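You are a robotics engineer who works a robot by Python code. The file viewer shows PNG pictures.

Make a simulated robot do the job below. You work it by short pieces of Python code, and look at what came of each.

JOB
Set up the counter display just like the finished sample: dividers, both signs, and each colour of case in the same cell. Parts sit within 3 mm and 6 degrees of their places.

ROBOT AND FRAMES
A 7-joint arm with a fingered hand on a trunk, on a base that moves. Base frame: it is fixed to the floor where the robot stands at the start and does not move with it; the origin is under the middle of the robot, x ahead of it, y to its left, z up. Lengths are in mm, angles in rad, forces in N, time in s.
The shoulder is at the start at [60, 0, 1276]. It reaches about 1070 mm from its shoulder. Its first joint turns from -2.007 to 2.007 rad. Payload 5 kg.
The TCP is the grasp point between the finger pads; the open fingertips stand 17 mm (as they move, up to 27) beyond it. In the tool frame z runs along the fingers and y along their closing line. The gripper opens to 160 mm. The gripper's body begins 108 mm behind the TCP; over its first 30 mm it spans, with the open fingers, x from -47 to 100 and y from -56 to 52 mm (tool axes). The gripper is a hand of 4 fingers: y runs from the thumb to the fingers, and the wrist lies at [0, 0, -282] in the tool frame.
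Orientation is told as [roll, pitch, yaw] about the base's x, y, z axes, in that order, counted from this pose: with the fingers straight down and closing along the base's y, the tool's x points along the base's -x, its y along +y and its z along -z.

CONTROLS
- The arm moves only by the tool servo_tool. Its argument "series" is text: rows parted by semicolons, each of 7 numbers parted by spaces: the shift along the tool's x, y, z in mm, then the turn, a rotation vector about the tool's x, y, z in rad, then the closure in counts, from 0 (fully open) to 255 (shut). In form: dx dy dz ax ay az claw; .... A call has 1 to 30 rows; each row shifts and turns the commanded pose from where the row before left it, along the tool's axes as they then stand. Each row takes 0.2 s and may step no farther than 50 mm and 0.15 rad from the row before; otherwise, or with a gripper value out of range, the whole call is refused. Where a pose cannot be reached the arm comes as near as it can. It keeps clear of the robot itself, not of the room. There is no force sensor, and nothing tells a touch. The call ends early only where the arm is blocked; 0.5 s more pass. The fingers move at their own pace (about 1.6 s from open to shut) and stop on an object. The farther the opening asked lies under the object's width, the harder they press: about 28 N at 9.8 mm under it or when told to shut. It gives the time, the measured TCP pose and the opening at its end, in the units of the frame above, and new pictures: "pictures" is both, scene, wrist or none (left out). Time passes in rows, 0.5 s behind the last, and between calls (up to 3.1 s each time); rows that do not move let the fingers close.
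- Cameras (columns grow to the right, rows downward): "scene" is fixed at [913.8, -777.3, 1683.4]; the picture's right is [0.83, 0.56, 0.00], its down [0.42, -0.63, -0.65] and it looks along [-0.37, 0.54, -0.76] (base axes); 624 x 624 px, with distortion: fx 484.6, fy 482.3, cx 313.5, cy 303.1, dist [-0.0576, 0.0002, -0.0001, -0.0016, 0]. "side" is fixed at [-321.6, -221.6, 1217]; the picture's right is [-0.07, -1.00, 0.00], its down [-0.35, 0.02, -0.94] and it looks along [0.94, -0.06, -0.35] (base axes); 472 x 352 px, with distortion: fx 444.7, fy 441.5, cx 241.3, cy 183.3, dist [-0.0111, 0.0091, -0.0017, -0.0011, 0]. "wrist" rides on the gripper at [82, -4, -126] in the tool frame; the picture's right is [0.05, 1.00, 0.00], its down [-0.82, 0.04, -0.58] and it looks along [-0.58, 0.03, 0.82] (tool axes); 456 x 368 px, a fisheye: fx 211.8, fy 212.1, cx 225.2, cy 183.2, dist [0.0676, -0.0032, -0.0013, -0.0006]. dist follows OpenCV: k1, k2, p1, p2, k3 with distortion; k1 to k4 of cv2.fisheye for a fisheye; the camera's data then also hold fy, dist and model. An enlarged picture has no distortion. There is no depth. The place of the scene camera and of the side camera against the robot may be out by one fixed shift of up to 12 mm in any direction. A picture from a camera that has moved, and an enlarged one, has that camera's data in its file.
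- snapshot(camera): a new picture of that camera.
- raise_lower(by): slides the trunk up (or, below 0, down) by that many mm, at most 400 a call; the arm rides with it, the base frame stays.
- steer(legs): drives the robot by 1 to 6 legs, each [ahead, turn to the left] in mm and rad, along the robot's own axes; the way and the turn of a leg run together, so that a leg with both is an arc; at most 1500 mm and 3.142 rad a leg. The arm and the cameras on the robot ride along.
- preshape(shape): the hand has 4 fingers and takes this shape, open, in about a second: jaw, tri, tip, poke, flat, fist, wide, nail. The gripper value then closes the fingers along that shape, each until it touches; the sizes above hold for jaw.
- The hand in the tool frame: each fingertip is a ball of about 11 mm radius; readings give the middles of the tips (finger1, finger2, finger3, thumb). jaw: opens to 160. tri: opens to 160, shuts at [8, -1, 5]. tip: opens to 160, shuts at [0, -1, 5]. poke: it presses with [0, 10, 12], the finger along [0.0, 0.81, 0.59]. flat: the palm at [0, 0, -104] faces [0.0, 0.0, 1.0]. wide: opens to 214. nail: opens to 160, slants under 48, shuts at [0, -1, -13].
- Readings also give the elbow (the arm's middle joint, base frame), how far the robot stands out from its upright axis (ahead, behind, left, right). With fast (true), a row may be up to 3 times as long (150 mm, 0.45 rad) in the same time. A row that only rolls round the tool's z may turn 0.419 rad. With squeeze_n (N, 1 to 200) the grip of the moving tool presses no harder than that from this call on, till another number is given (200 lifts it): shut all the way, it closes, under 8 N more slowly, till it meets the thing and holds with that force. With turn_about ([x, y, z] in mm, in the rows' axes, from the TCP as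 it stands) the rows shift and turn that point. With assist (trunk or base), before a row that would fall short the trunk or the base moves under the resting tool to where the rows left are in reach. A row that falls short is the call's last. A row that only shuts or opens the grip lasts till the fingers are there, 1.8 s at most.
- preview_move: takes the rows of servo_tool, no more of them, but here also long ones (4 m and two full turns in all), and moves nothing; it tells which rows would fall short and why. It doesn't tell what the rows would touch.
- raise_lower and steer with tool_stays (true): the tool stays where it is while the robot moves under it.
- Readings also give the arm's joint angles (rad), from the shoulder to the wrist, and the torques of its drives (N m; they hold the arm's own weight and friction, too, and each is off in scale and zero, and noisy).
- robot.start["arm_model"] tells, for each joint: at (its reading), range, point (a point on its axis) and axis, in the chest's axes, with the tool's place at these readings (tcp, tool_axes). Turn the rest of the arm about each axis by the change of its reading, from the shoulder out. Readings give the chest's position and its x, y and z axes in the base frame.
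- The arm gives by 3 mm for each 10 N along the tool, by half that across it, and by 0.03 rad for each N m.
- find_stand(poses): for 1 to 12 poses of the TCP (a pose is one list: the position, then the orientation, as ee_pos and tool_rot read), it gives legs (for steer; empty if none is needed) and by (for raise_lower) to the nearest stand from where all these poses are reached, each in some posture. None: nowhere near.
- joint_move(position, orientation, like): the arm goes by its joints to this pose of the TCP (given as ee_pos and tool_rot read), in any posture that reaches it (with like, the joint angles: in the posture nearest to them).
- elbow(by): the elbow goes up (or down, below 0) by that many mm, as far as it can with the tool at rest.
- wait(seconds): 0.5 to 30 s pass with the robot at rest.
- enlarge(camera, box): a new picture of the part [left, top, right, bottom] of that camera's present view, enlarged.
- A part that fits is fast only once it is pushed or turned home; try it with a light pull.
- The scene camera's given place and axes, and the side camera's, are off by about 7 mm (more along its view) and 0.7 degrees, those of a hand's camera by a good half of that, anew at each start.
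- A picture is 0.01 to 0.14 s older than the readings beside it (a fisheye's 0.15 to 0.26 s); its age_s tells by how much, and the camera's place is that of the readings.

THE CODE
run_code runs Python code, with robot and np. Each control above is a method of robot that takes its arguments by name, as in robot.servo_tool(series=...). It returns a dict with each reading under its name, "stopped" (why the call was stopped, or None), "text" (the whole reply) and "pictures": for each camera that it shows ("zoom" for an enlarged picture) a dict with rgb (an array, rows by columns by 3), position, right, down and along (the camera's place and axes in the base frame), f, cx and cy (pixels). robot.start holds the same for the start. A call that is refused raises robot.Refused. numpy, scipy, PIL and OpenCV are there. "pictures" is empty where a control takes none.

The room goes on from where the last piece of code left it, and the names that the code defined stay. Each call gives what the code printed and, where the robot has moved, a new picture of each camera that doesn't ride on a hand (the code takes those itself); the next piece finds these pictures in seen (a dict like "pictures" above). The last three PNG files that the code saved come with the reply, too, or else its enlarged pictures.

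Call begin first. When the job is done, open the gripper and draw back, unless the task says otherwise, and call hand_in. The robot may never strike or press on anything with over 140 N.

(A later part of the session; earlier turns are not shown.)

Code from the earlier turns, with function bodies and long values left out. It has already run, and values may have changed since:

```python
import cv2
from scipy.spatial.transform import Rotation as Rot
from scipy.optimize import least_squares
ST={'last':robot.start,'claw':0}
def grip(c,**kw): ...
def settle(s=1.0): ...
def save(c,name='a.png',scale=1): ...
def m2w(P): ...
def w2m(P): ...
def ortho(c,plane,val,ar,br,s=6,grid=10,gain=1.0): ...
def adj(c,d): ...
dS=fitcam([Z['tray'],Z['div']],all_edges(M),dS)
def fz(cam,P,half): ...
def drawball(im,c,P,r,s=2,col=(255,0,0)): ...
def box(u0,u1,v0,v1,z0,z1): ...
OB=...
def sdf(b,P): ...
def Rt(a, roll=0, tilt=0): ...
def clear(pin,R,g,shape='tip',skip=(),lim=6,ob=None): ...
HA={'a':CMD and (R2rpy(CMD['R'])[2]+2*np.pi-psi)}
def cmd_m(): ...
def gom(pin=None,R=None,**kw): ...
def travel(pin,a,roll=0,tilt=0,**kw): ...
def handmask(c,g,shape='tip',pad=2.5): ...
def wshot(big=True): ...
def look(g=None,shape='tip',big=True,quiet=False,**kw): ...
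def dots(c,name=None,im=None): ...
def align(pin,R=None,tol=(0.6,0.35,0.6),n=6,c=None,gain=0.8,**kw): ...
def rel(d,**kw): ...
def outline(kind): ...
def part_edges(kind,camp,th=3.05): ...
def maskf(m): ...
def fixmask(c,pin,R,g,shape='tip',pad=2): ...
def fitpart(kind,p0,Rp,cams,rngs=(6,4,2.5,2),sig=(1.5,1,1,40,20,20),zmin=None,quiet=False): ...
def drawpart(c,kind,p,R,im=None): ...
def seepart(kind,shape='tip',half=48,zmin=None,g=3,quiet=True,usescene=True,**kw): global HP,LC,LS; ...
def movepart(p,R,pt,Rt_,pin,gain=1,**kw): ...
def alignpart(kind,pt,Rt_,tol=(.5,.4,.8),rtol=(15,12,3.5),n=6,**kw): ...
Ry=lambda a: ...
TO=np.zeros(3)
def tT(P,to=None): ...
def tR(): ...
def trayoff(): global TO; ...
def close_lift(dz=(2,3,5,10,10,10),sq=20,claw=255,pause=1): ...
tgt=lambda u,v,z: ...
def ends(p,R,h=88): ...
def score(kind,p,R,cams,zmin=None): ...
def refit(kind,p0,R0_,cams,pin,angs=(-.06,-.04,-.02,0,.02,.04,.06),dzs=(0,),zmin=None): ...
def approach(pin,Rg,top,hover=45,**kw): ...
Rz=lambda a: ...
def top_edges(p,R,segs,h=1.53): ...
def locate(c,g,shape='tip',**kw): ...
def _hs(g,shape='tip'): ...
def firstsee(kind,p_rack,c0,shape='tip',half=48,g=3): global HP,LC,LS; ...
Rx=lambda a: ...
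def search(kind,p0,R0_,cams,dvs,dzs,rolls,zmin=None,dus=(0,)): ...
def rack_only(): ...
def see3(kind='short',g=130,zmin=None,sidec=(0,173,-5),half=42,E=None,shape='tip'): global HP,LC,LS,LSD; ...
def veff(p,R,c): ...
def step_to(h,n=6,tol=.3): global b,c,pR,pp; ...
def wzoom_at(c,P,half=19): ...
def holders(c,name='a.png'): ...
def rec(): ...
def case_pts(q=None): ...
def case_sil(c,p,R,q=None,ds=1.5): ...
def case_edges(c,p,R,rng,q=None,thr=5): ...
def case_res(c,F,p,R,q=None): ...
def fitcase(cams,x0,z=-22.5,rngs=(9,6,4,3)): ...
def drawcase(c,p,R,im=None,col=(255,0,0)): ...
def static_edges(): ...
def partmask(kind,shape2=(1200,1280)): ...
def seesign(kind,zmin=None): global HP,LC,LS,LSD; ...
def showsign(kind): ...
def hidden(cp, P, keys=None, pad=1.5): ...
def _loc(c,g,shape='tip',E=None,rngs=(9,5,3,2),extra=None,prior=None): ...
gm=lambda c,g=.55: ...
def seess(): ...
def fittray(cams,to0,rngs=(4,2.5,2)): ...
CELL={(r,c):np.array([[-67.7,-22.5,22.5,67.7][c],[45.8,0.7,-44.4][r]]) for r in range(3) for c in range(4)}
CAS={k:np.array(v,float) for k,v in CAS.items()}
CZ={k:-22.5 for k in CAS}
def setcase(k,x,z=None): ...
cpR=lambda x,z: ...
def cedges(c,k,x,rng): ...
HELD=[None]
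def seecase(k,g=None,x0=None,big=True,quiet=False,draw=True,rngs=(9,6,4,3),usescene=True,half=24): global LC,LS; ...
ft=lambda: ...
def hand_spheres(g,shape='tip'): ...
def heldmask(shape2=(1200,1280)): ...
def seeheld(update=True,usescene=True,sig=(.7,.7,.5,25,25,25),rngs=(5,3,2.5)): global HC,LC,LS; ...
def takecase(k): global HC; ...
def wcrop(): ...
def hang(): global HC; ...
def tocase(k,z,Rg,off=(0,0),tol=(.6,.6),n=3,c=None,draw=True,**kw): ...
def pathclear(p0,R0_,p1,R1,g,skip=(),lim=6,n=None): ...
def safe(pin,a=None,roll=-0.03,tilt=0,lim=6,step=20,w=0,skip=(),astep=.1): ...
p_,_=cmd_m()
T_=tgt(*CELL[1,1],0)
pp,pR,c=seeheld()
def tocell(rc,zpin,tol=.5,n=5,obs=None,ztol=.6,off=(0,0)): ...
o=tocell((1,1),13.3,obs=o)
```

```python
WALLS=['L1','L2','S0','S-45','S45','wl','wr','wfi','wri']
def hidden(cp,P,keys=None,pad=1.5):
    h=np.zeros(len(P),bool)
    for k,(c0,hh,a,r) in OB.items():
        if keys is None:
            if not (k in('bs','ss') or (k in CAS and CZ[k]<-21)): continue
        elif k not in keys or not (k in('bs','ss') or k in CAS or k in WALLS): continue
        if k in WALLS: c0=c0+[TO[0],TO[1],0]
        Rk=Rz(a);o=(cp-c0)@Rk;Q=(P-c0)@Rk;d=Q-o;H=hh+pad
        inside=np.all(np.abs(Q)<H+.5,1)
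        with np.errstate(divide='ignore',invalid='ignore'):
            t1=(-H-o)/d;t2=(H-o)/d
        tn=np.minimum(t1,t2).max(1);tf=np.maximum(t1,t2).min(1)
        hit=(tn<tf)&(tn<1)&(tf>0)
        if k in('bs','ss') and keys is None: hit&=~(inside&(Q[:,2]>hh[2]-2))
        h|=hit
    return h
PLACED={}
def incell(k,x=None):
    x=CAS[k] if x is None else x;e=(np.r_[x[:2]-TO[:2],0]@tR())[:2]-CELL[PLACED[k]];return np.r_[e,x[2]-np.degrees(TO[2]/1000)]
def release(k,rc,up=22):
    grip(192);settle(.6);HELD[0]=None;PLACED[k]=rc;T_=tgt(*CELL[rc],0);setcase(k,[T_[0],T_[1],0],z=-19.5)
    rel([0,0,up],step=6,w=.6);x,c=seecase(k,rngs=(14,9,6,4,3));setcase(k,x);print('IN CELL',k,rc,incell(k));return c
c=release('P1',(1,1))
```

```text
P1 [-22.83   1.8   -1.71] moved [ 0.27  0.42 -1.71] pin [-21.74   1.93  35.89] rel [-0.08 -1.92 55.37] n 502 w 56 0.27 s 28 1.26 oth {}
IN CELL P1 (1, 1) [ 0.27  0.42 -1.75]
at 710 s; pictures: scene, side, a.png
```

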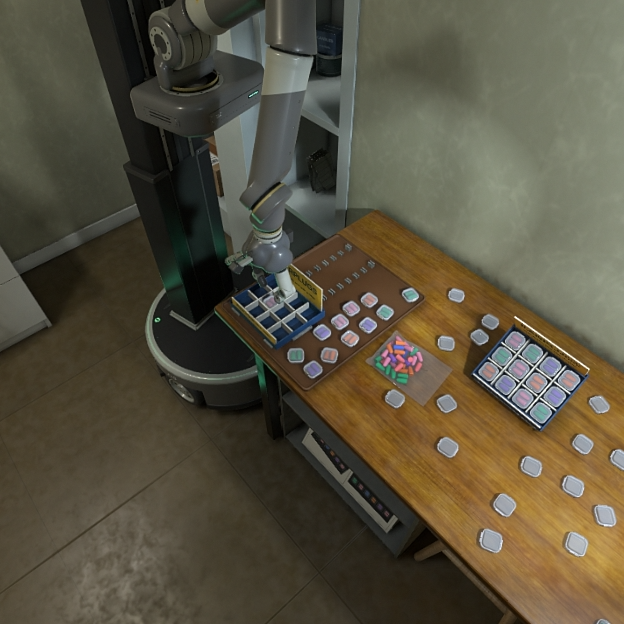

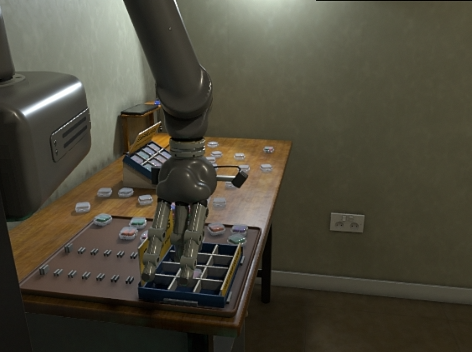

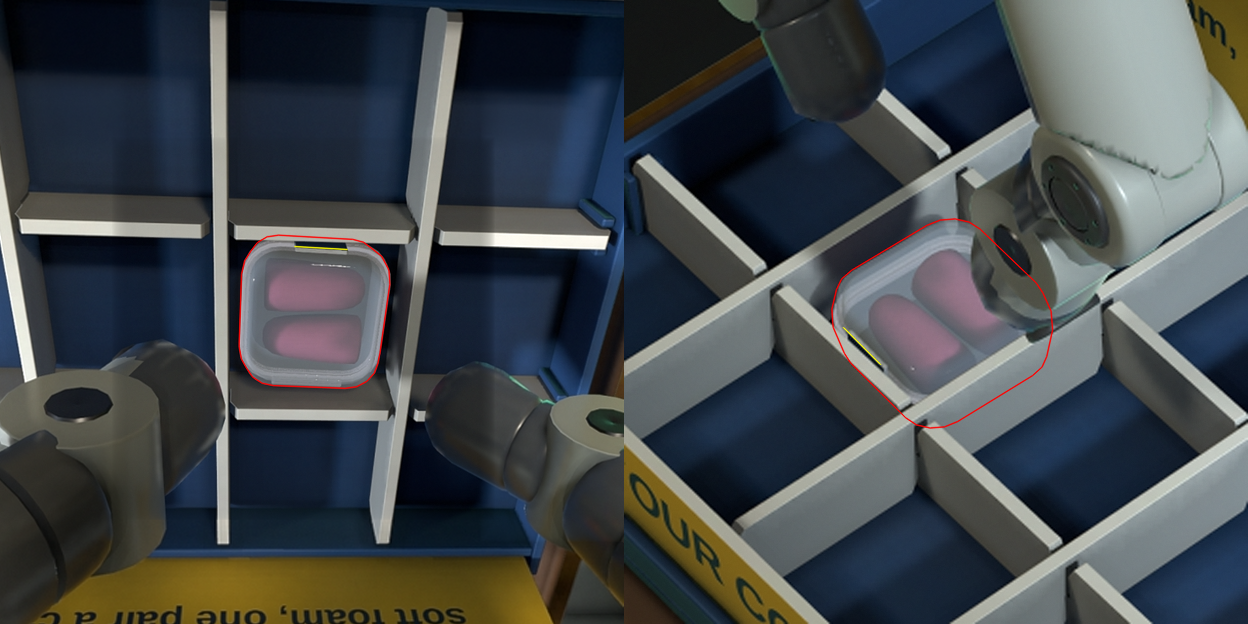

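```python
z=adj(robot.enlarge(camera='scene',box=[290,240,500,450])['pictures']['zoom'],dS)
save(ortho(z,'z',-16,(90,400),(-130,420),s=2,grid=20,gain=1.2),'a.png')
def sdf(b,P):
    c,h,a,r=b;q=(P-c)@Rz(a)
    def f(h2,r,zc,hz):
        d2=np.abs(q[:,:2])-(h2-r);dxy=np.linalg.norm(np.maximum(d2,0),axis=1)+np.minimum(d2.max(1),0)-r;d=np.c_[dxy,np.abs(q[:,2]-zc)-hz]
        return np.linalg.norm(np.maximum(d,0),axis=1)+np.minimum(d.max(1),0)
    if r==8.0:
        return np.min([f(np.array([w,w]),8.65-(17.65-w),(t-8.2-8.2)/2,t/2) for w,t in((17.65,10.1),(17.2,12.1),(16.8,14),(16.35,15.9))]+[f(np.array([9,19.2]),0,1,2),f(np.array([6,18.4]),0,2,5)],0)
    return f(h[:2],r,0,h[2])
for off in(0,-1,-2,-3):
    x=CAS['P2'];print(off,clear(np.array([x[0]+off,x[1],-8.8]),Rt(np.pi/2+np.radians(x[2]),-0.03),40.5,skip=('mat',),lim=4))
```

```text
0 {'P2': (3.0, 'thumb'), 'V2': (0.0, 'thumb'), 'table': (0.4, 'thumbnail')}
-1 {'P2': (2.1, 'thumb'), 'V2': (0.9, 'thumb'), 'table': (0.4, 'thumbnail')}
-2 {'P2': (1.1, 'thumb'), 'V2': (1.8, 'thumb'), 'table': (0.4, 'thumbnail')}
-3 {'P2': (0.1, 'thumb'), 'V2': (2.7, 'thumb'), 'table': (0.4, 'thumbnail')}
at 710 s; pictures: a.png
```

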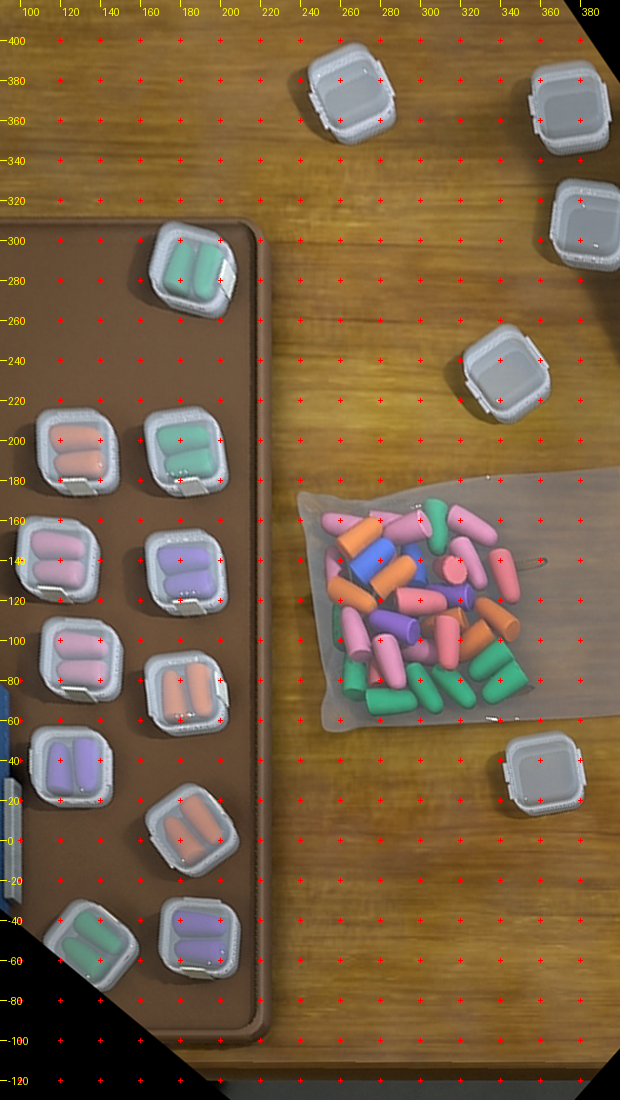

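```python
OB['bag']=box(235,410,52,188,-24,8)
for i,(u_,v_) in enumerate([(266,374),(375,366),(385,308),(343,233),(362,33)]): OB['e%d'%i]=box(u_-23,u_+23,v_-23,v_+23,-24,-7)
OB['table']=box(-130,700,-115,470,-60,-24.5)
def goto_over(pin,a,roll=-0.03,tilt=0,zs=108):
    p0,Rc=cmd_m();pin=np.array(pin,float)
    try:
        zz=max(p0[2],pin[2],35);
        a0=HA['a'];n=int(np.ceil(abs(a-a0)/1.5)) or 1;RR=Rc;q0=np.r_[p0[:2],zz];q1=np.r_[pin[:2],zz];ok=True
        for i in range(1,n+1):
            R1=Rt(a0+(a-a0)*i/n,roll,tilt)
            if pathclear(q0+(q1-q0)*(i-1)/n,RR,q0+(q1-q0)*i/n,R1,ST['last']['opening'],lim=12): ok=False
            RR=R1
        if not ok: zz=zs
    finally: pass
    if zz>p0[2]+1:
        o=pathclear(p0,Rc,np.r_[p0[:2],zz],Rc,ST['last']['opening'],skip=('mat','table'),lim=-0.5);assert not o,o
        gom(np.r_[p0[:2],zz],step=15,w=0)
    safe(np.r_[pin[:2],zz],a,roll,tilt,step=22,lim=8);safe(pin,a,roll,tilt,step=14,w=.6,lim=3)
def hover(k,a0,tilt=0,off=(0,0),z=26,claw=190):
    x=CAS[k];a=a0+np.radians(x[2])
    if ST['claw']!=claw: grip(claw)
    goto_over([x[0]+off[0],x[1]+off[1],z],a,tilt=tilt)
    x,c=seecase(k);q=c['qual'];assert q[0]>40 and q[1]<.7 and np.linalg.norm(c['moved'][:2])<2.5,'not where expected'
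    setcase(k,x);return c
def gripR(k,a0,tilt=0): return Rt(a0+np.radians(CAS[k][2]),-0.03,tilt)
def down(k,a0,tilt=0,off=(0,0),c=None,tight=False,zg=-8.8):
    Rg=gripR(k,a0,tilt);HA['a']=a0+np.radians(CAS[k][2]);x=CAS[k]
    print(' clearance',clear(np.array([x[0]+off[0],x[1]+off[1],zg]),Rg,ST['last']['opening'],skip=('mat','table'),lim=3))
    c=tocase(k,7,Rg,off,tol=(1.3,2),n=3,c=c)
    if tight: c=tocase(k,-2,Rg,off,tol=(.8,1.5),n=3,c=c)
    c=tocase(k,zg,Rg,off,tol=(.8,.5),n=5,c=c);return c
def griplift(k,claw=205):
    grip(claw);ft();c=takecase(k);rel([0,0,7],step=2,w=.5);h=hang();settle(1.5);h2=hang()
    assert h2<17.8 and abs(h2-h)<.8,'grip'
c=hover('P2',np.pi/2,off=(-1.5,0));c=down('P2',np.pi/2,off=(-1.5,0),c=c,tight=True)
```

```text
P2 [120.32 139.05  -4.6 ] moved [ 0.02 -0.09 -0.04] pin [116.85 139.73  25.52] rel [ 0.25 -4.92 47.9 ] n 165 w 78 0.27 s 69 0.70 oth {'O3': 2.2}
 clearance {'P2': (0.7, 'thumb'), 'V2': (2.2, 'thumb')}
  P2 [120.38 139.05  -4.84] it 2 pin [118.49 138.66   6.67] err [0.39 0.38 0.33] rot [ 3.77  0.83 -0.34] w 73 0.27 s 58 0.39
  P2 [120.39 139.05  -4.7 ] it 1 pin [119.17 138.53  -2.51] err [-0.29  0.51  0.51] rot [ 3.43  1.34 -0.3 ] w 74 0.28 s 55 0.27
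  P2 [120.36 139.05  -4.67] it 4 pin [118.49 139.13  -9.01] err [ 0.37 -0.08  0.21] rot [3.88 2.6  0.2 ] w 72 0.25 s 44 0.53
at 725 s; pictures: scene, side, a.png
```

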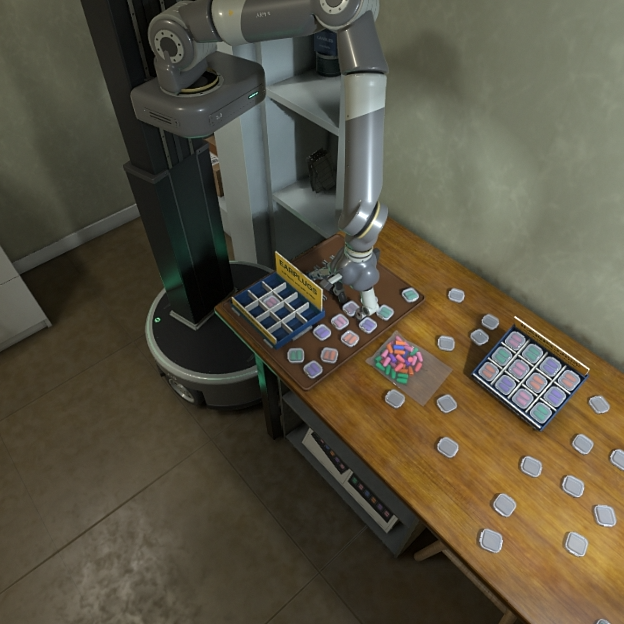

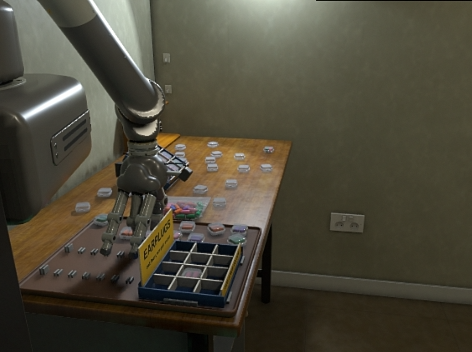

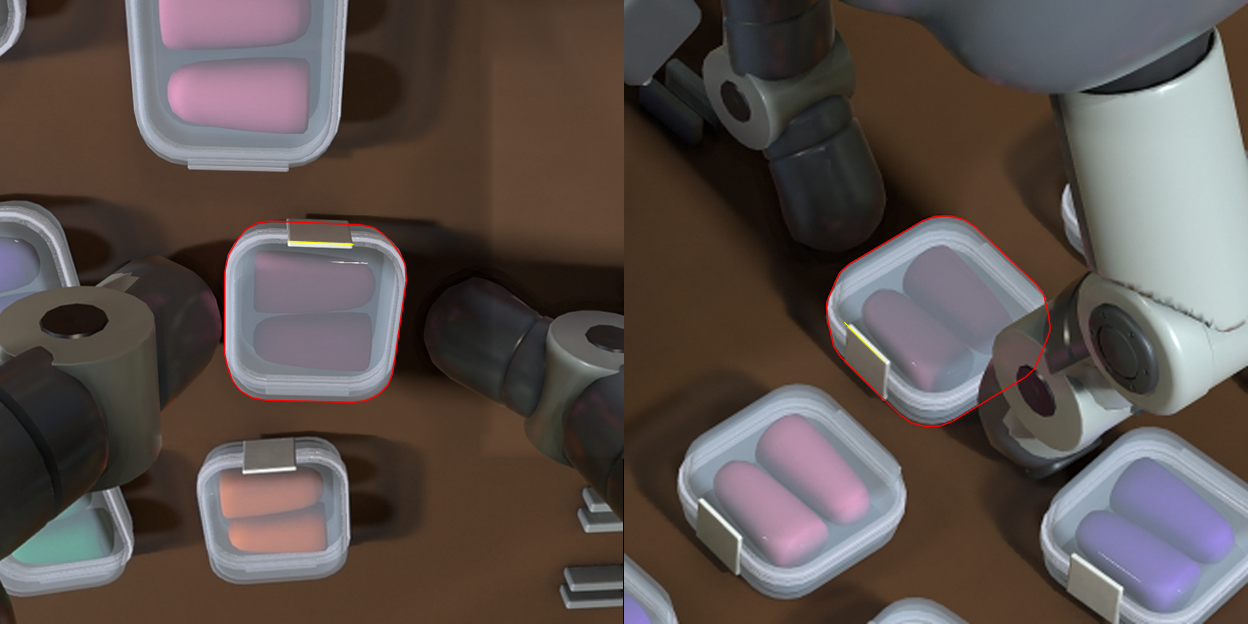

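```python
def griplift(k,claw=205):
    grip(claw);ft();c=takecase(k);rel([0,0,7],step=2,w=.5);h=hang();settle(1.5);h2=hang()
    assert h2<17.8 and abs(h2-h)<.8,'grip'
def carry(rc,a0,tilt=0,z=30):
    T_=tgt(*CELL[rc],0);goto_over([T_[0],T_[1],z],a0,tilt=tilt);t=trayoff();return seeheld()
griplift('P2');o=carry((0,0),np.pi/2);print(clear(np.r_[tgt(*CELL[0,0],0)[:2],13.3],o[2]['R'],31,lim=8))
```

```text
205 t 726.1 open 31.6 [[30.7, 106.9, -1.3], [0.6, 21.3, 4.3], [-29.9, 107.7, -1.7], [-0.2, -27.4, 2.9]]
  P2 [118.43 139.17  -4.16] moved [-1.93  0.11  0.51] pin [118.77 139.38  -7.82] rel [ 0.2  -0.1  14.68] n 105 w 48 0.47 s 24 0.43 oth {}
HC [ 0.2  -0.1  14.68]
t 727.9 hang [ 0.26  0.17 18.03] rot° [ 0.9  -1.97 -3.09] 60 0.35 open 32.1 spare 121.3
t 729.4 hang [ 0.36 -0.84 19.7 ] rot° [ 1.75 -1.34 -4.25] 60 0.30 open 32.2 spare 124.8
Traceback (most recent call last):
  File "code124", line 6, in <module>
    griplift('P2');o=carry((0,0),np.pi/2);print(clear(np.r_[tgt(*CELL[0,0],0)[:2],13.3],o[2]['R'],31,lim=8))
    ~~~~~~~~^^^^^^
  File "code124", line 3, in griplift
    assert h2<17.8 and abs(h2-h)<.8,'grip'
           ^^^^^^^^^^^^^^^^^^^^^^^^
AssertionError: grip
at 729 s; pictures: scene, side, a.png
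```

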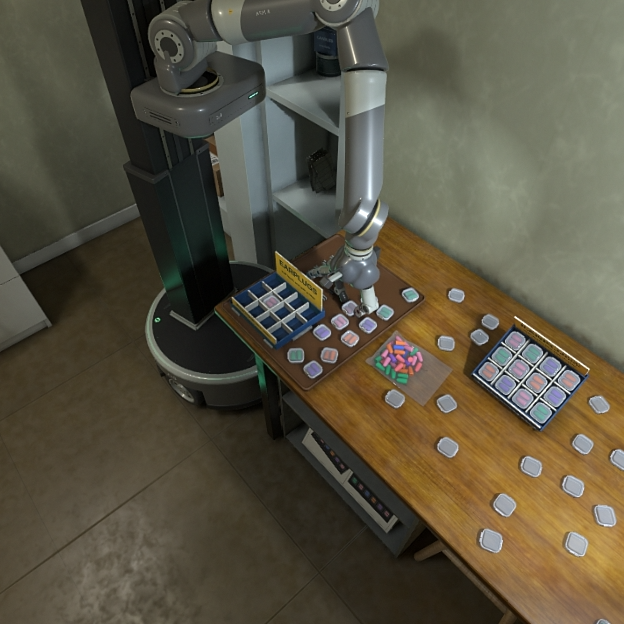

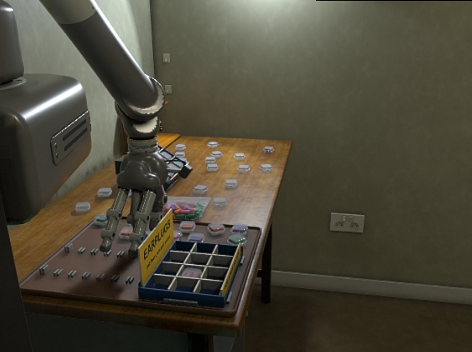

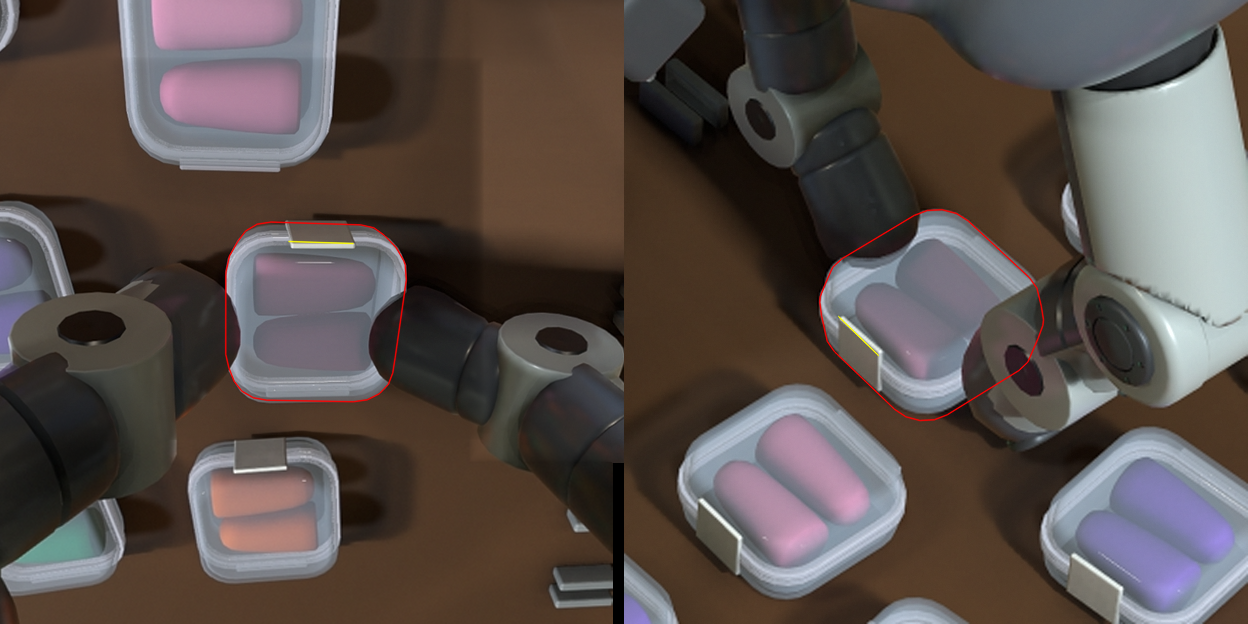

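```python
grip(190);settle(.6);HELD[0]=None
x,c=seecase('P2',x0=(118.4,139.2,-4.2));setcase('P2',x)
ROLL=0.0
def gripR(k,a0,tilt=0): return Rt(a0+np.radians(CAS[k][2]),ROLL,tilt)
Rg=gripR('P2',np.pi/2);c=tocase('P2',-8.0,Rg,off=(-.5,0),tol=(.8,.5),n=5,c=c)
for i in range(4):
    rel([0,0,-.8],w=.6);x,c=seecase('P2',quiet=True);print(cmd_m()[0],c['pin'],ST['last']['fingertips'][1],ST['last']['fingertips'][3])
    if cmd_m()[0][2]-c['pin'][2]<-2.5: break
save(fz('side',m2w([118,139,-14]),20),'b.png',2)
```

```text
P2 [118.45 138.36  -4.13] moved [ 0.05 -0.84  0.07] pin [118.45 139.01  -3.  ] rel [ 0.58 -0.62 19.49] n 116 w 86 0.27 s 56 0.36 oth {}
  P2 [118.42 138.37  -4.21] it 2 pin [118.55 137.94  -7.94] err [-0.63  0.43 -0.06] rot [-1.35 -6.88 -0.49] w 86 0.26 s 47 0.65
[120.19 139.02  -6.84] [118.56 137.97  -7.91] [0.5, 30.6, 5.9] [0.1, -33.1, 4.2]
[120.19 139.02  -7.64] [118.62 138.02  -9.13] [0.5, 30.6, 5.9] [0.1, -33.1, 4.2]
[120.19 139.02  -8.44] [118.69 138.09  -9.98] [0.5, 30.6, 5.9] [0.1, -33.1, 4.2]
[120.19 139.02  -9.24] [118.64 138.17 -10.25] [0.5, 30.6, 5.9] [0.1, -33.1, 4.2]
at 737 s; pictures: scene, side, a.png, b.png
```

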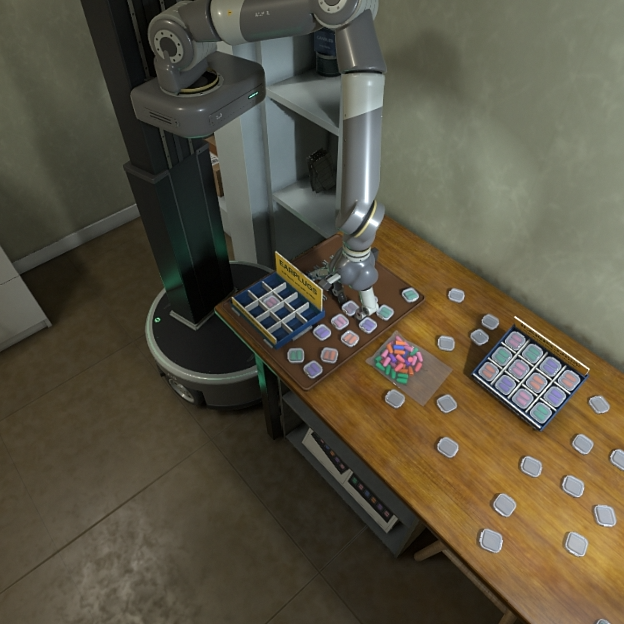

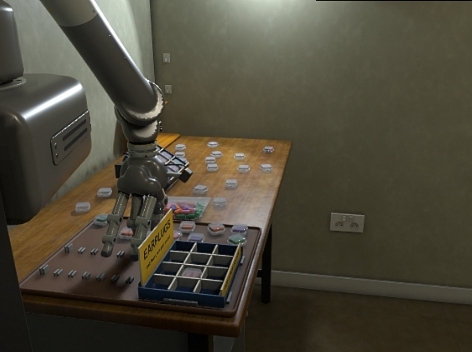

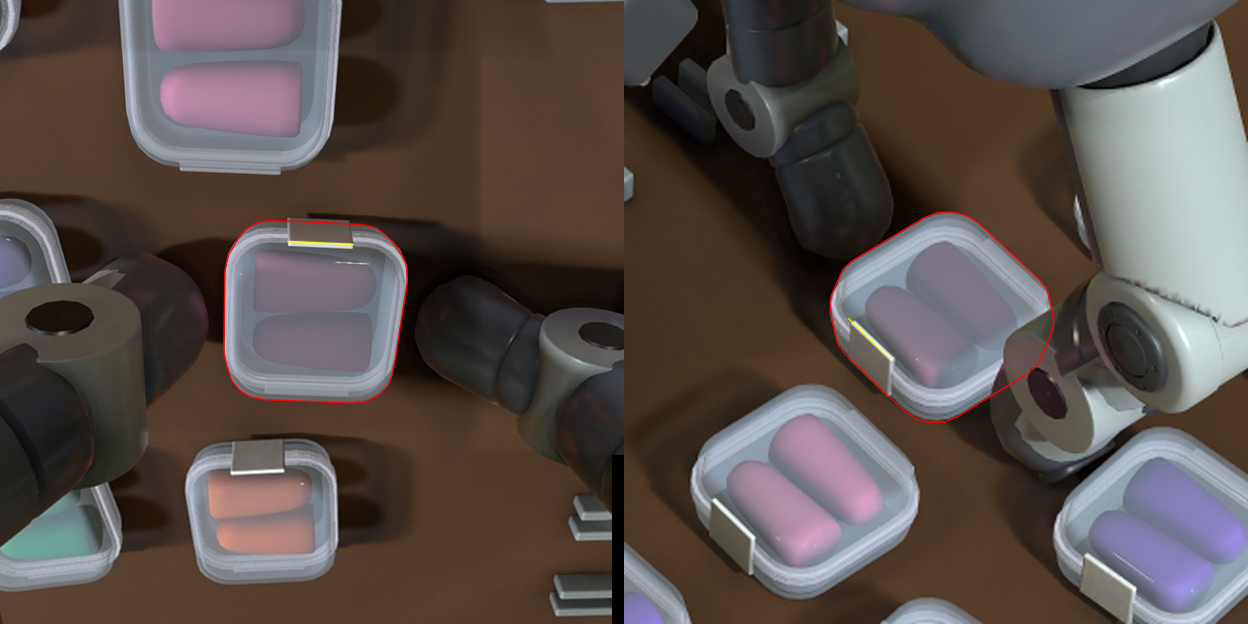

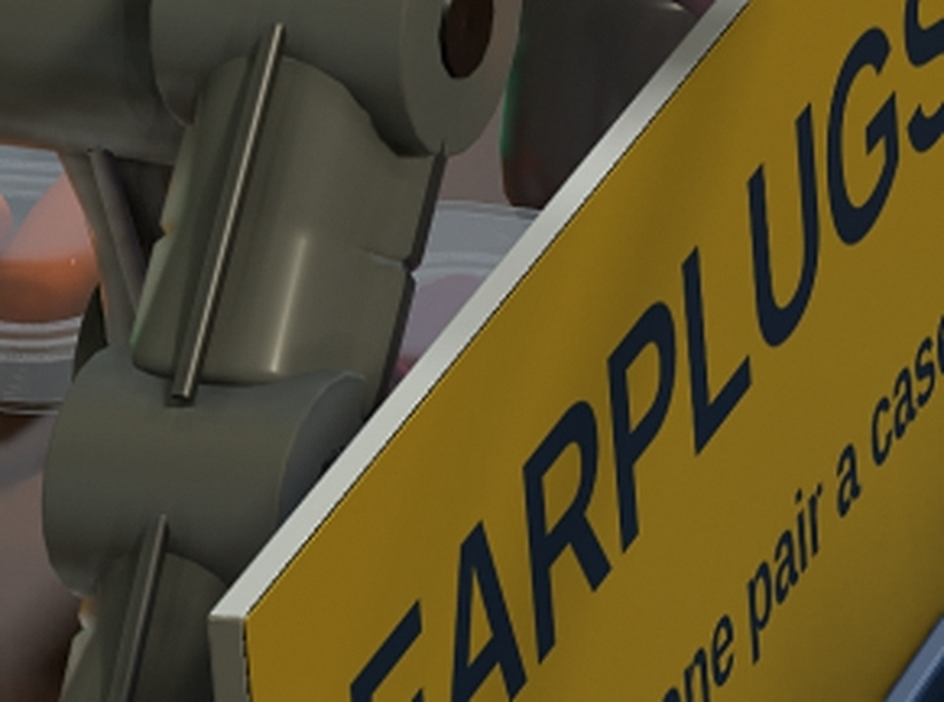

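```python
for i in range(3):
    rel([0,0,-.7],w=.6);x,c=seecase('P2',quiet=True);print(cmd_m()[0],c['pin'],ST['last']['fingertips'][1],ST['last']['fingertips'][3],ST['last']['opening'])
    if c['pin'][2]-cmd_m()[0][2]>-.3: break
s=fz('scene',m2w([130,139,-16]),12);save(gm(s,.5),'b.png',1.5)
```

```text
[120.19 139.02  -9.94] [119.09 138.09 -10.  ] [0.5, 30.6, 5.9] [0.1, -33.1, 4.2] 39.9
at 738 s; pictures: scene, side, a.png, b.png
```

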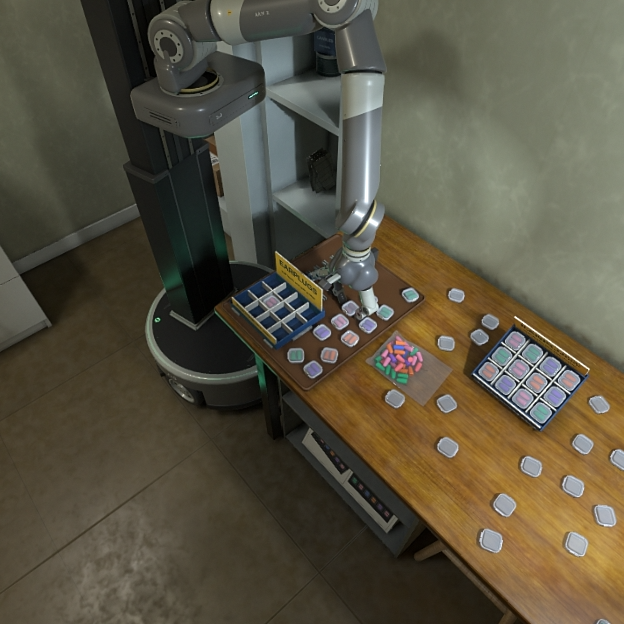

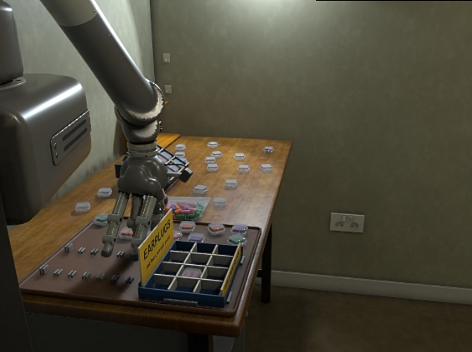

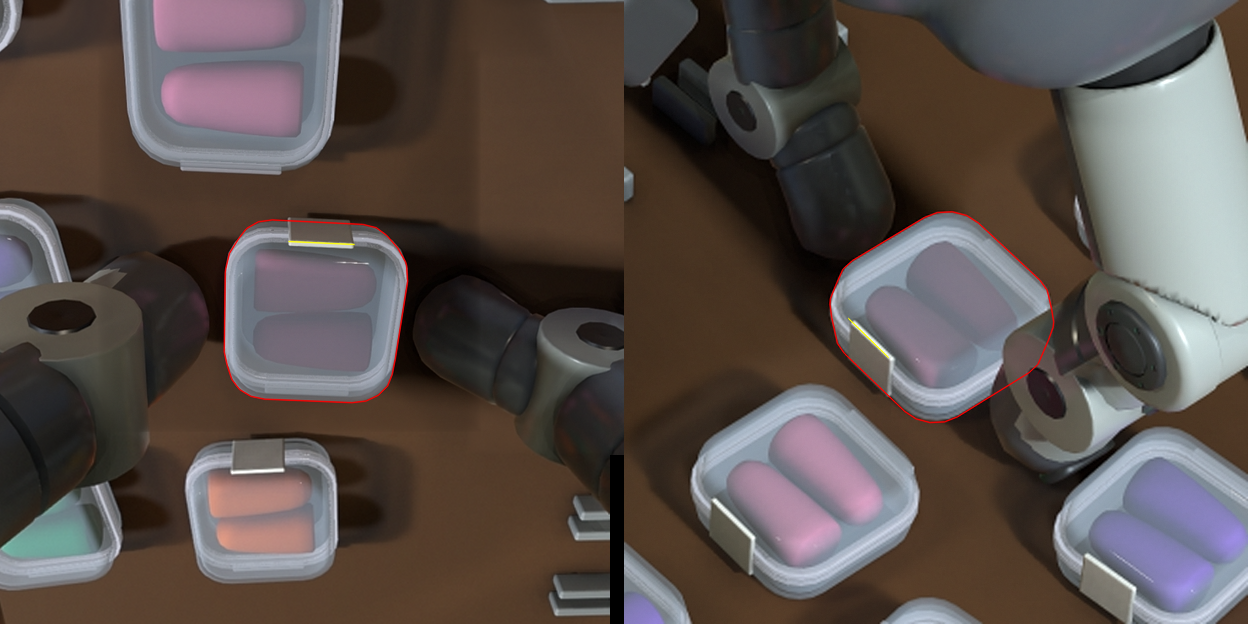

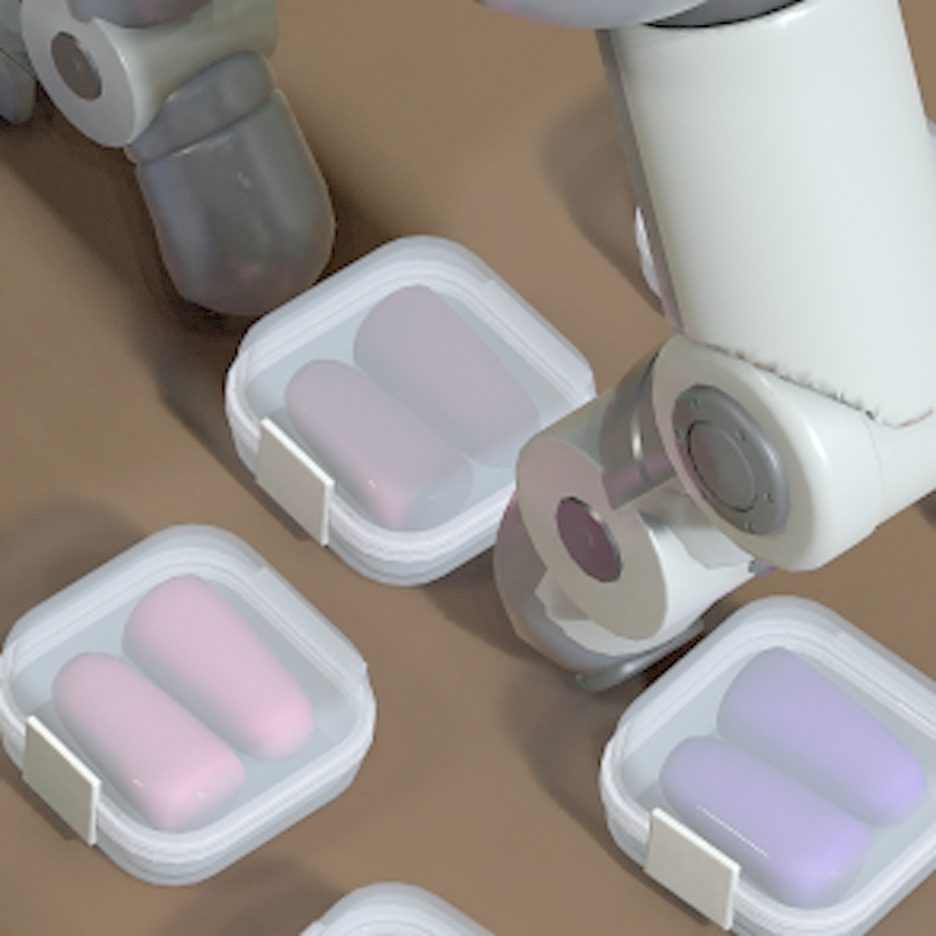

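```python
rel([0,0,.7],w=.5)
grip(204,squeeze_n=2);ft();settle(1);ft();c=takecase('P2');i0=wcrop()
rel([0,0,7],step=2,w=.5);hang();i1=wcrop();settle(2);hang();settle(3);hang();i2=wcrop();save(np.hstack([i0,i1,i2]),'b.png')
```

```text
204 t 740.4 open 34.0 [[29.7, 116.0, -6.6], [-0.3, 26.3, 6.2], [-30.1, 115.7, -6.7], [0.4, -31.3, 4.2]]
204 t 741.4 open 34.2 [[29.7, 116.0, -6.6], [-0.3, 26.3, 6.2], [-30.1, 115.7, -6.7], [0.1, -30.3, 3.4]]
  P2 [120.91 138.26  -3.77] moved [ 2.49 -0.11  0.44] pin [119.8  138.07 -10.2 ] rel [-0.26 -1.13 12.3 ] n 96 w 51 0.39 s 32 0.58 oth {}
HC [-0.26 -1.13 12.3 ]
t 743.2 hang [-0.26 -0.87 12.36] rot° [ 0.84 -0.75 -3.82] 55 0.32 open 34.1 spare 116.0
t 745.2 hang [-0.27 -0.92 12.34] rot° [ 1.18 -1.08 -3.95] 56 0.30 open 34.1 spare 116.0
t 748.2 hang [-0.29 -0.94 12.34] rot° [ 1.38 -1.2  -4.  ] 56 0.27 open 34.1 spare 116.0
at 748 s; pictures: scene, side, a.png, b.png
```

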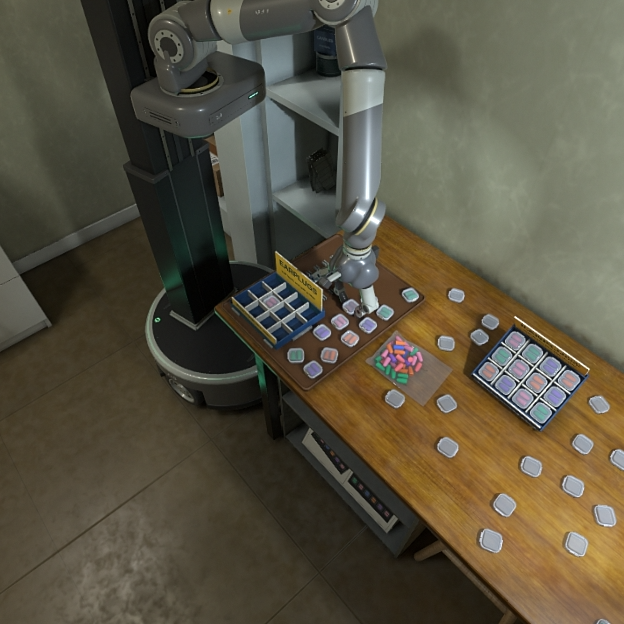

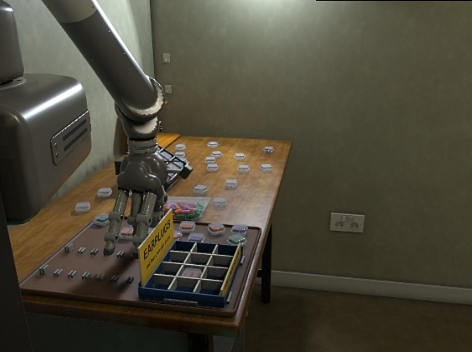

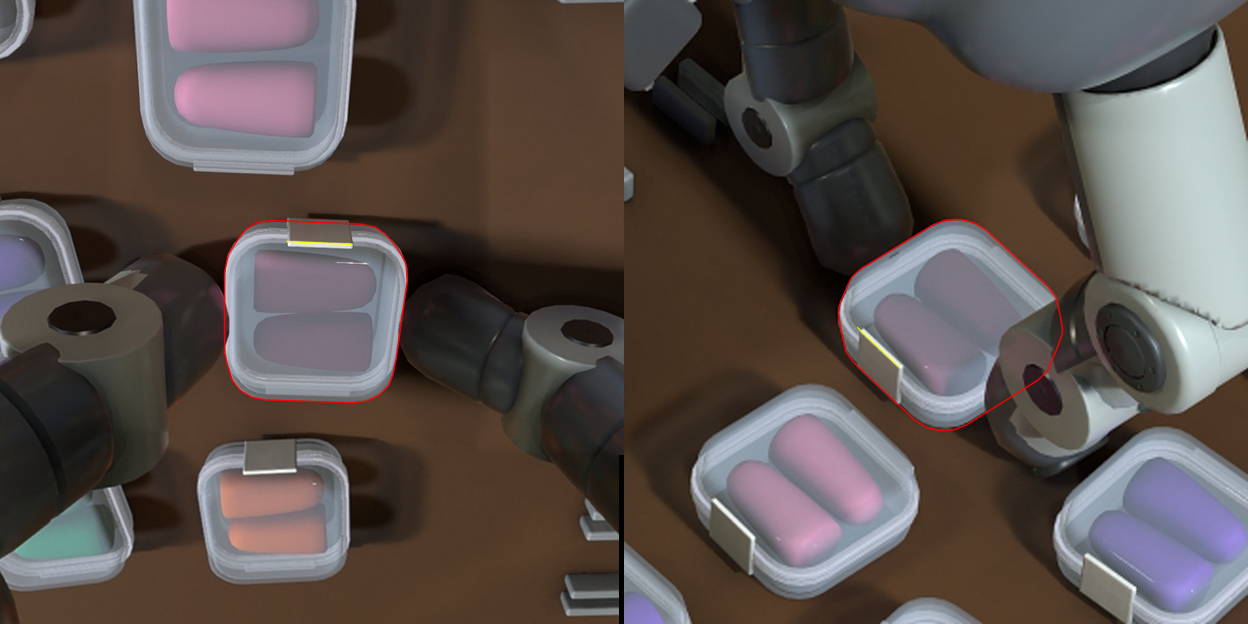

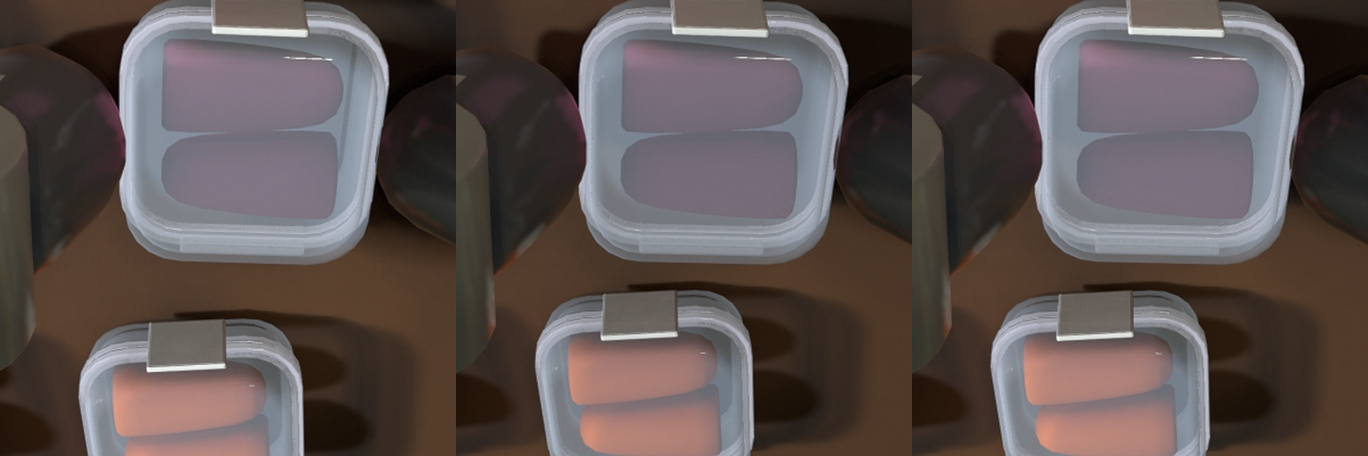

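```python
def goto_over(pin,a,roll=None,tilt=0,zs=108):
    roll=ROLL if roll is None else roll
    p0,Rc=cmd_m();pin=np.array(pin,float);zz=max(p0[2],pin[2],35)
    a0=HA['a'];n=int(np.ceil(abs(a-a0)/1.5)) or 1;RR=Rc;q0=np.r_[p0[:2],zz];q1=np.r_[pin[:2],zz];ok=True
    for i in range(1,n+1):
        R1=Rt(a0+(a-a0)*i/n,roll,tilt)
        if pathclear(q0+(q1-q0)*(i-1)/n,RR,q0+(q1-q0)*i/n,R1,ST['last']['opening'],lim=12): ok=False
        RR=R1
    if not ok: zz=zs
    if zz>p0[2]+1:
        o=pathclear(p0,Rc,np.r_[p0[:2],zz],Rc,ST['last']['opening'],skip=('mat','table'),lim=-0.5);assert not o,o
        gom(np.r_[p0[:2],zz],step=15,w=0)
    safe(np.r_[pin[:2],zz],a,roll,tilt,step=22,lim=8);safe(pin,a,roll,tilt,step=14,w=.6,lim=3)
def seeheld(update=True,usescene=True,sig=(.7,.7,.5,25,25,25),rngs=(5,3,2.5)):
    global HC,LC,LS
    c=look(g=34,quiet=True,extra=heldmask());p0=c['pin']+c['R']@HC[0];R0_=c['R']@HC[1];c['mask']=handmask(c,34,pad=1.5);cams=[c]
    s=fz('scene',m2w(p0+[0,0,8]),24);s['mask']=fixmask(s,c['pin'],c['R'],34,pad=2)
    if usescene: cams.append(s)
    d=np.zeros(6);pr=lambda d:(p0+d[:3],Rot.from_rotvec(d[3:]/1000).as_matrix()@R0_)
    for rng in rngs:
        F=[case_edges(cc,*pr(d),rng) for cc in cams]
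        d=least_squares(lambda d:np.concatenate([w*case_res(cc,f,*pr(d)) for cc,f,w in zip(cams,F,(1,.3))]+[d/np.array(sig)]),d,max_nfev=10).x
    p,R=pr(d);LC,LS=c,s
    print(' held',p,'rot°',np.degrees(Rot.from_matrix(R).as_euler('xyz')),'pin',c['pin'],'d',d,'n',c['n_ok'],'%.2f'%c['med'],[(len(f[0]),round(float(np.median(np.abs(f[5]))),2) if len(f[0]) else None) for f in F])
    assert len(F[0][0])>25 and np.median(np.abs(F[0][5]))<.9,'held case not seen'
    if update: HC=(c['R'].T@(p-c['pin']),c['R'].T@R)
    im=drawcase(c,p,R);save(np.hstack([im[430:1054,340:964],cv2.resize(drawcase(s,p,R),(624,624))]),'a.png')
    return p,R,c
o=carry((0,0),np.pi/2);print(clear(np.r_[tgt(*CELL[0,0],0)[:2],12],o[2]['R'],34,lim=8));save(dots(o[2]),'b.png',.6)
```

```text
tray offset [-0.51  0.72 -0.3 ]
 held [-68.83  45.7   16.23] rot° [ 0.91 -1.82  0.14] pin [-69.67  45.36  28.65] d [-0.06  0.08 -0.08 -1.96 -6.96 -0.59] n 393 0.15 [(64, 0.3), (35, 0.78)]
{'wl': (1.4, 'finger'), 'S-45': (1.0, 'thumb')}
at 755 s; pictures: scene, side, a.png, b.png
```

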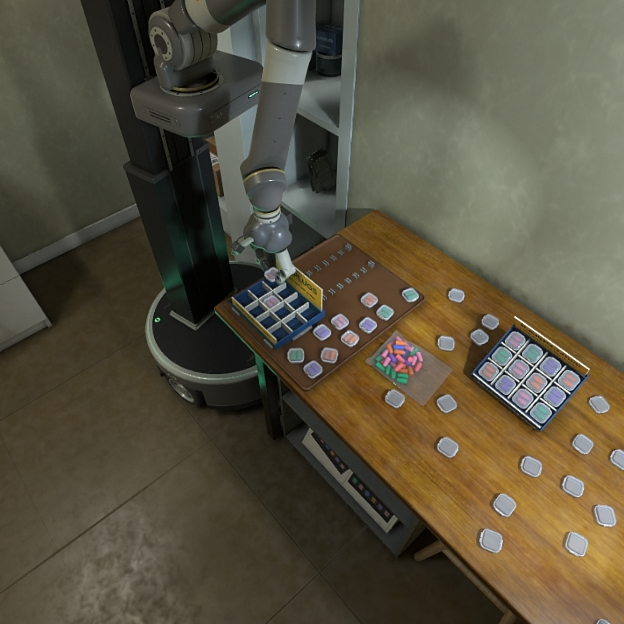

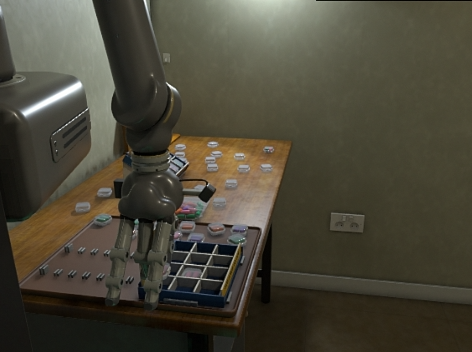

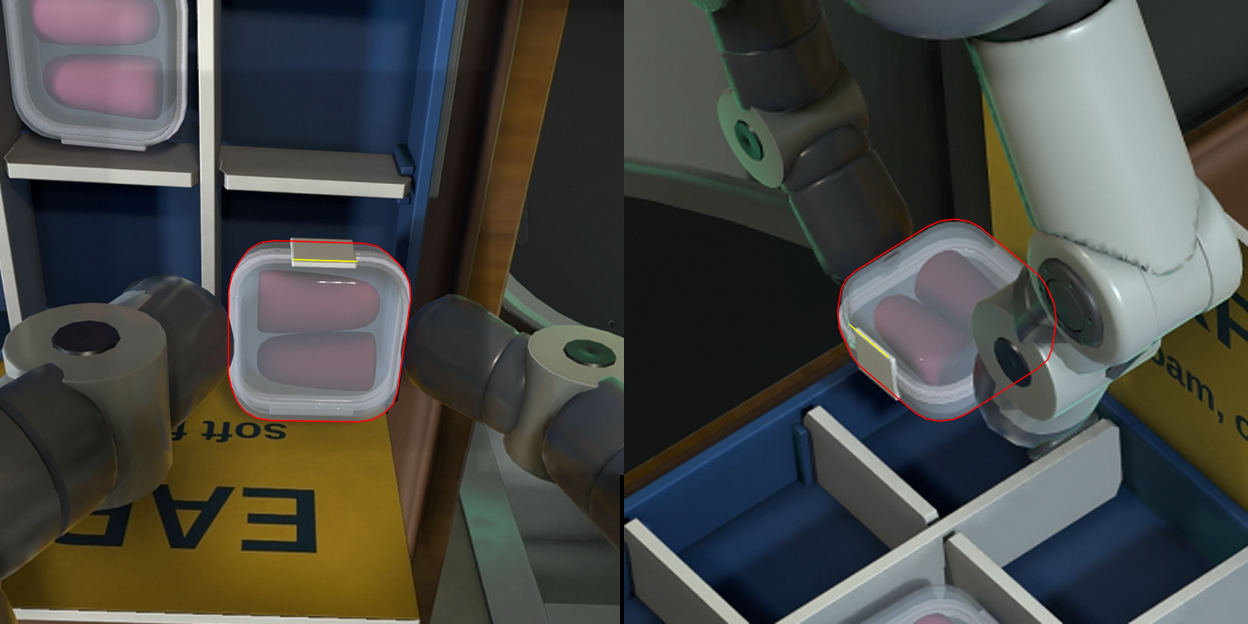

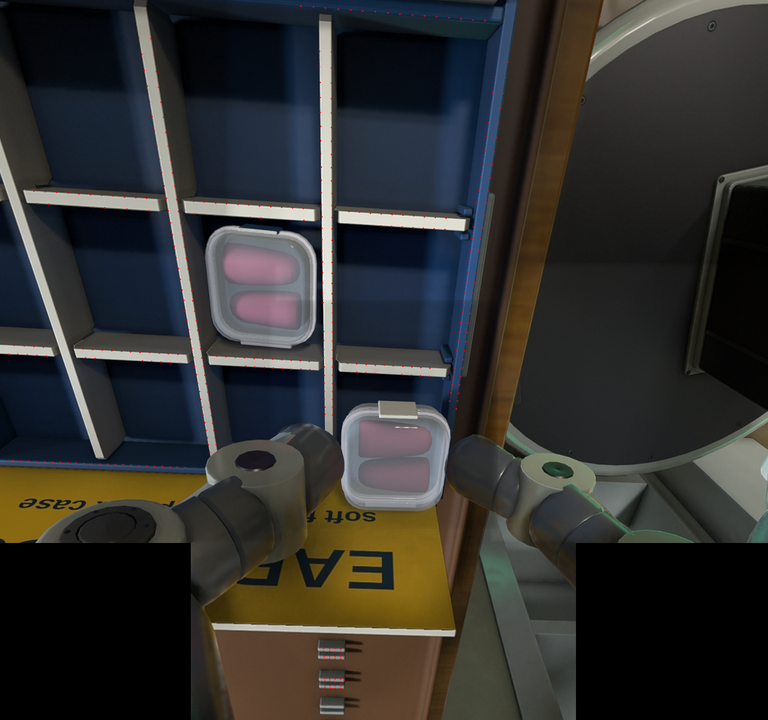

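```python
def put(k,rc,o,zr=12.3):
    o=tocell(rc,19,tol=1,ztol=1.5,obs=o);o=tocell(rc,zr,obs=o,n=7,tol=.6,ztol=.7)
    p,R,c=o;e=tgt(*CELL[rc],0)[:2]-(p+R@[0,0,8])[:2];assert np.abs(e).max()<1.0,e
    return release(k,rc)
c=put('P2',(0,0),o)
```

```text
held [-68.66  44.73   7.18] rot° [ 1.17 -0.29  0.06] pin [-69.16  44.38  19.63] d [-0.03  0.03 -0.01  5.17  1.87 -1.23] n 361 0.15 [(64, 0.25)]
 held [-68.59  46.96   6.98] rot° [ 1.35 -0.33  0.05] pin [-69.1   46.57  19.45] d [-0.    0.03 -0.02  3.2  -0.12  0.08] n 358 0.14 [(64, 0.26)]
  cell err [ 0.44 -0.22 -0.45] rot° [-0.    0.33 -0.11]
 held [-68.64  47.13   0.51] rot° [ 1.53 -0.29  0.02] pin [-69.14  46.73  12.97] d [-0.    0.02  0.01  2.85  0.17 -0.41] n 342 0.16 [(64, 0.29)]
  cell err [ 0.49 -0.38 -0.67] rot° [-0.    0.29 -0.09]
  P2 [-68.82  46.88   0.15] moved [-0.63  0.34  0.15] pin [-68.3   47.46  33.86] rel [ 0.32 -0.59 53.37] n 479 w 52 0.20 s 28 0.19 oth {}
IN CELL P2 (0, 0) [-0.63  0.34  0.16]
at 763 s; pictures: scene, side, a.png
```

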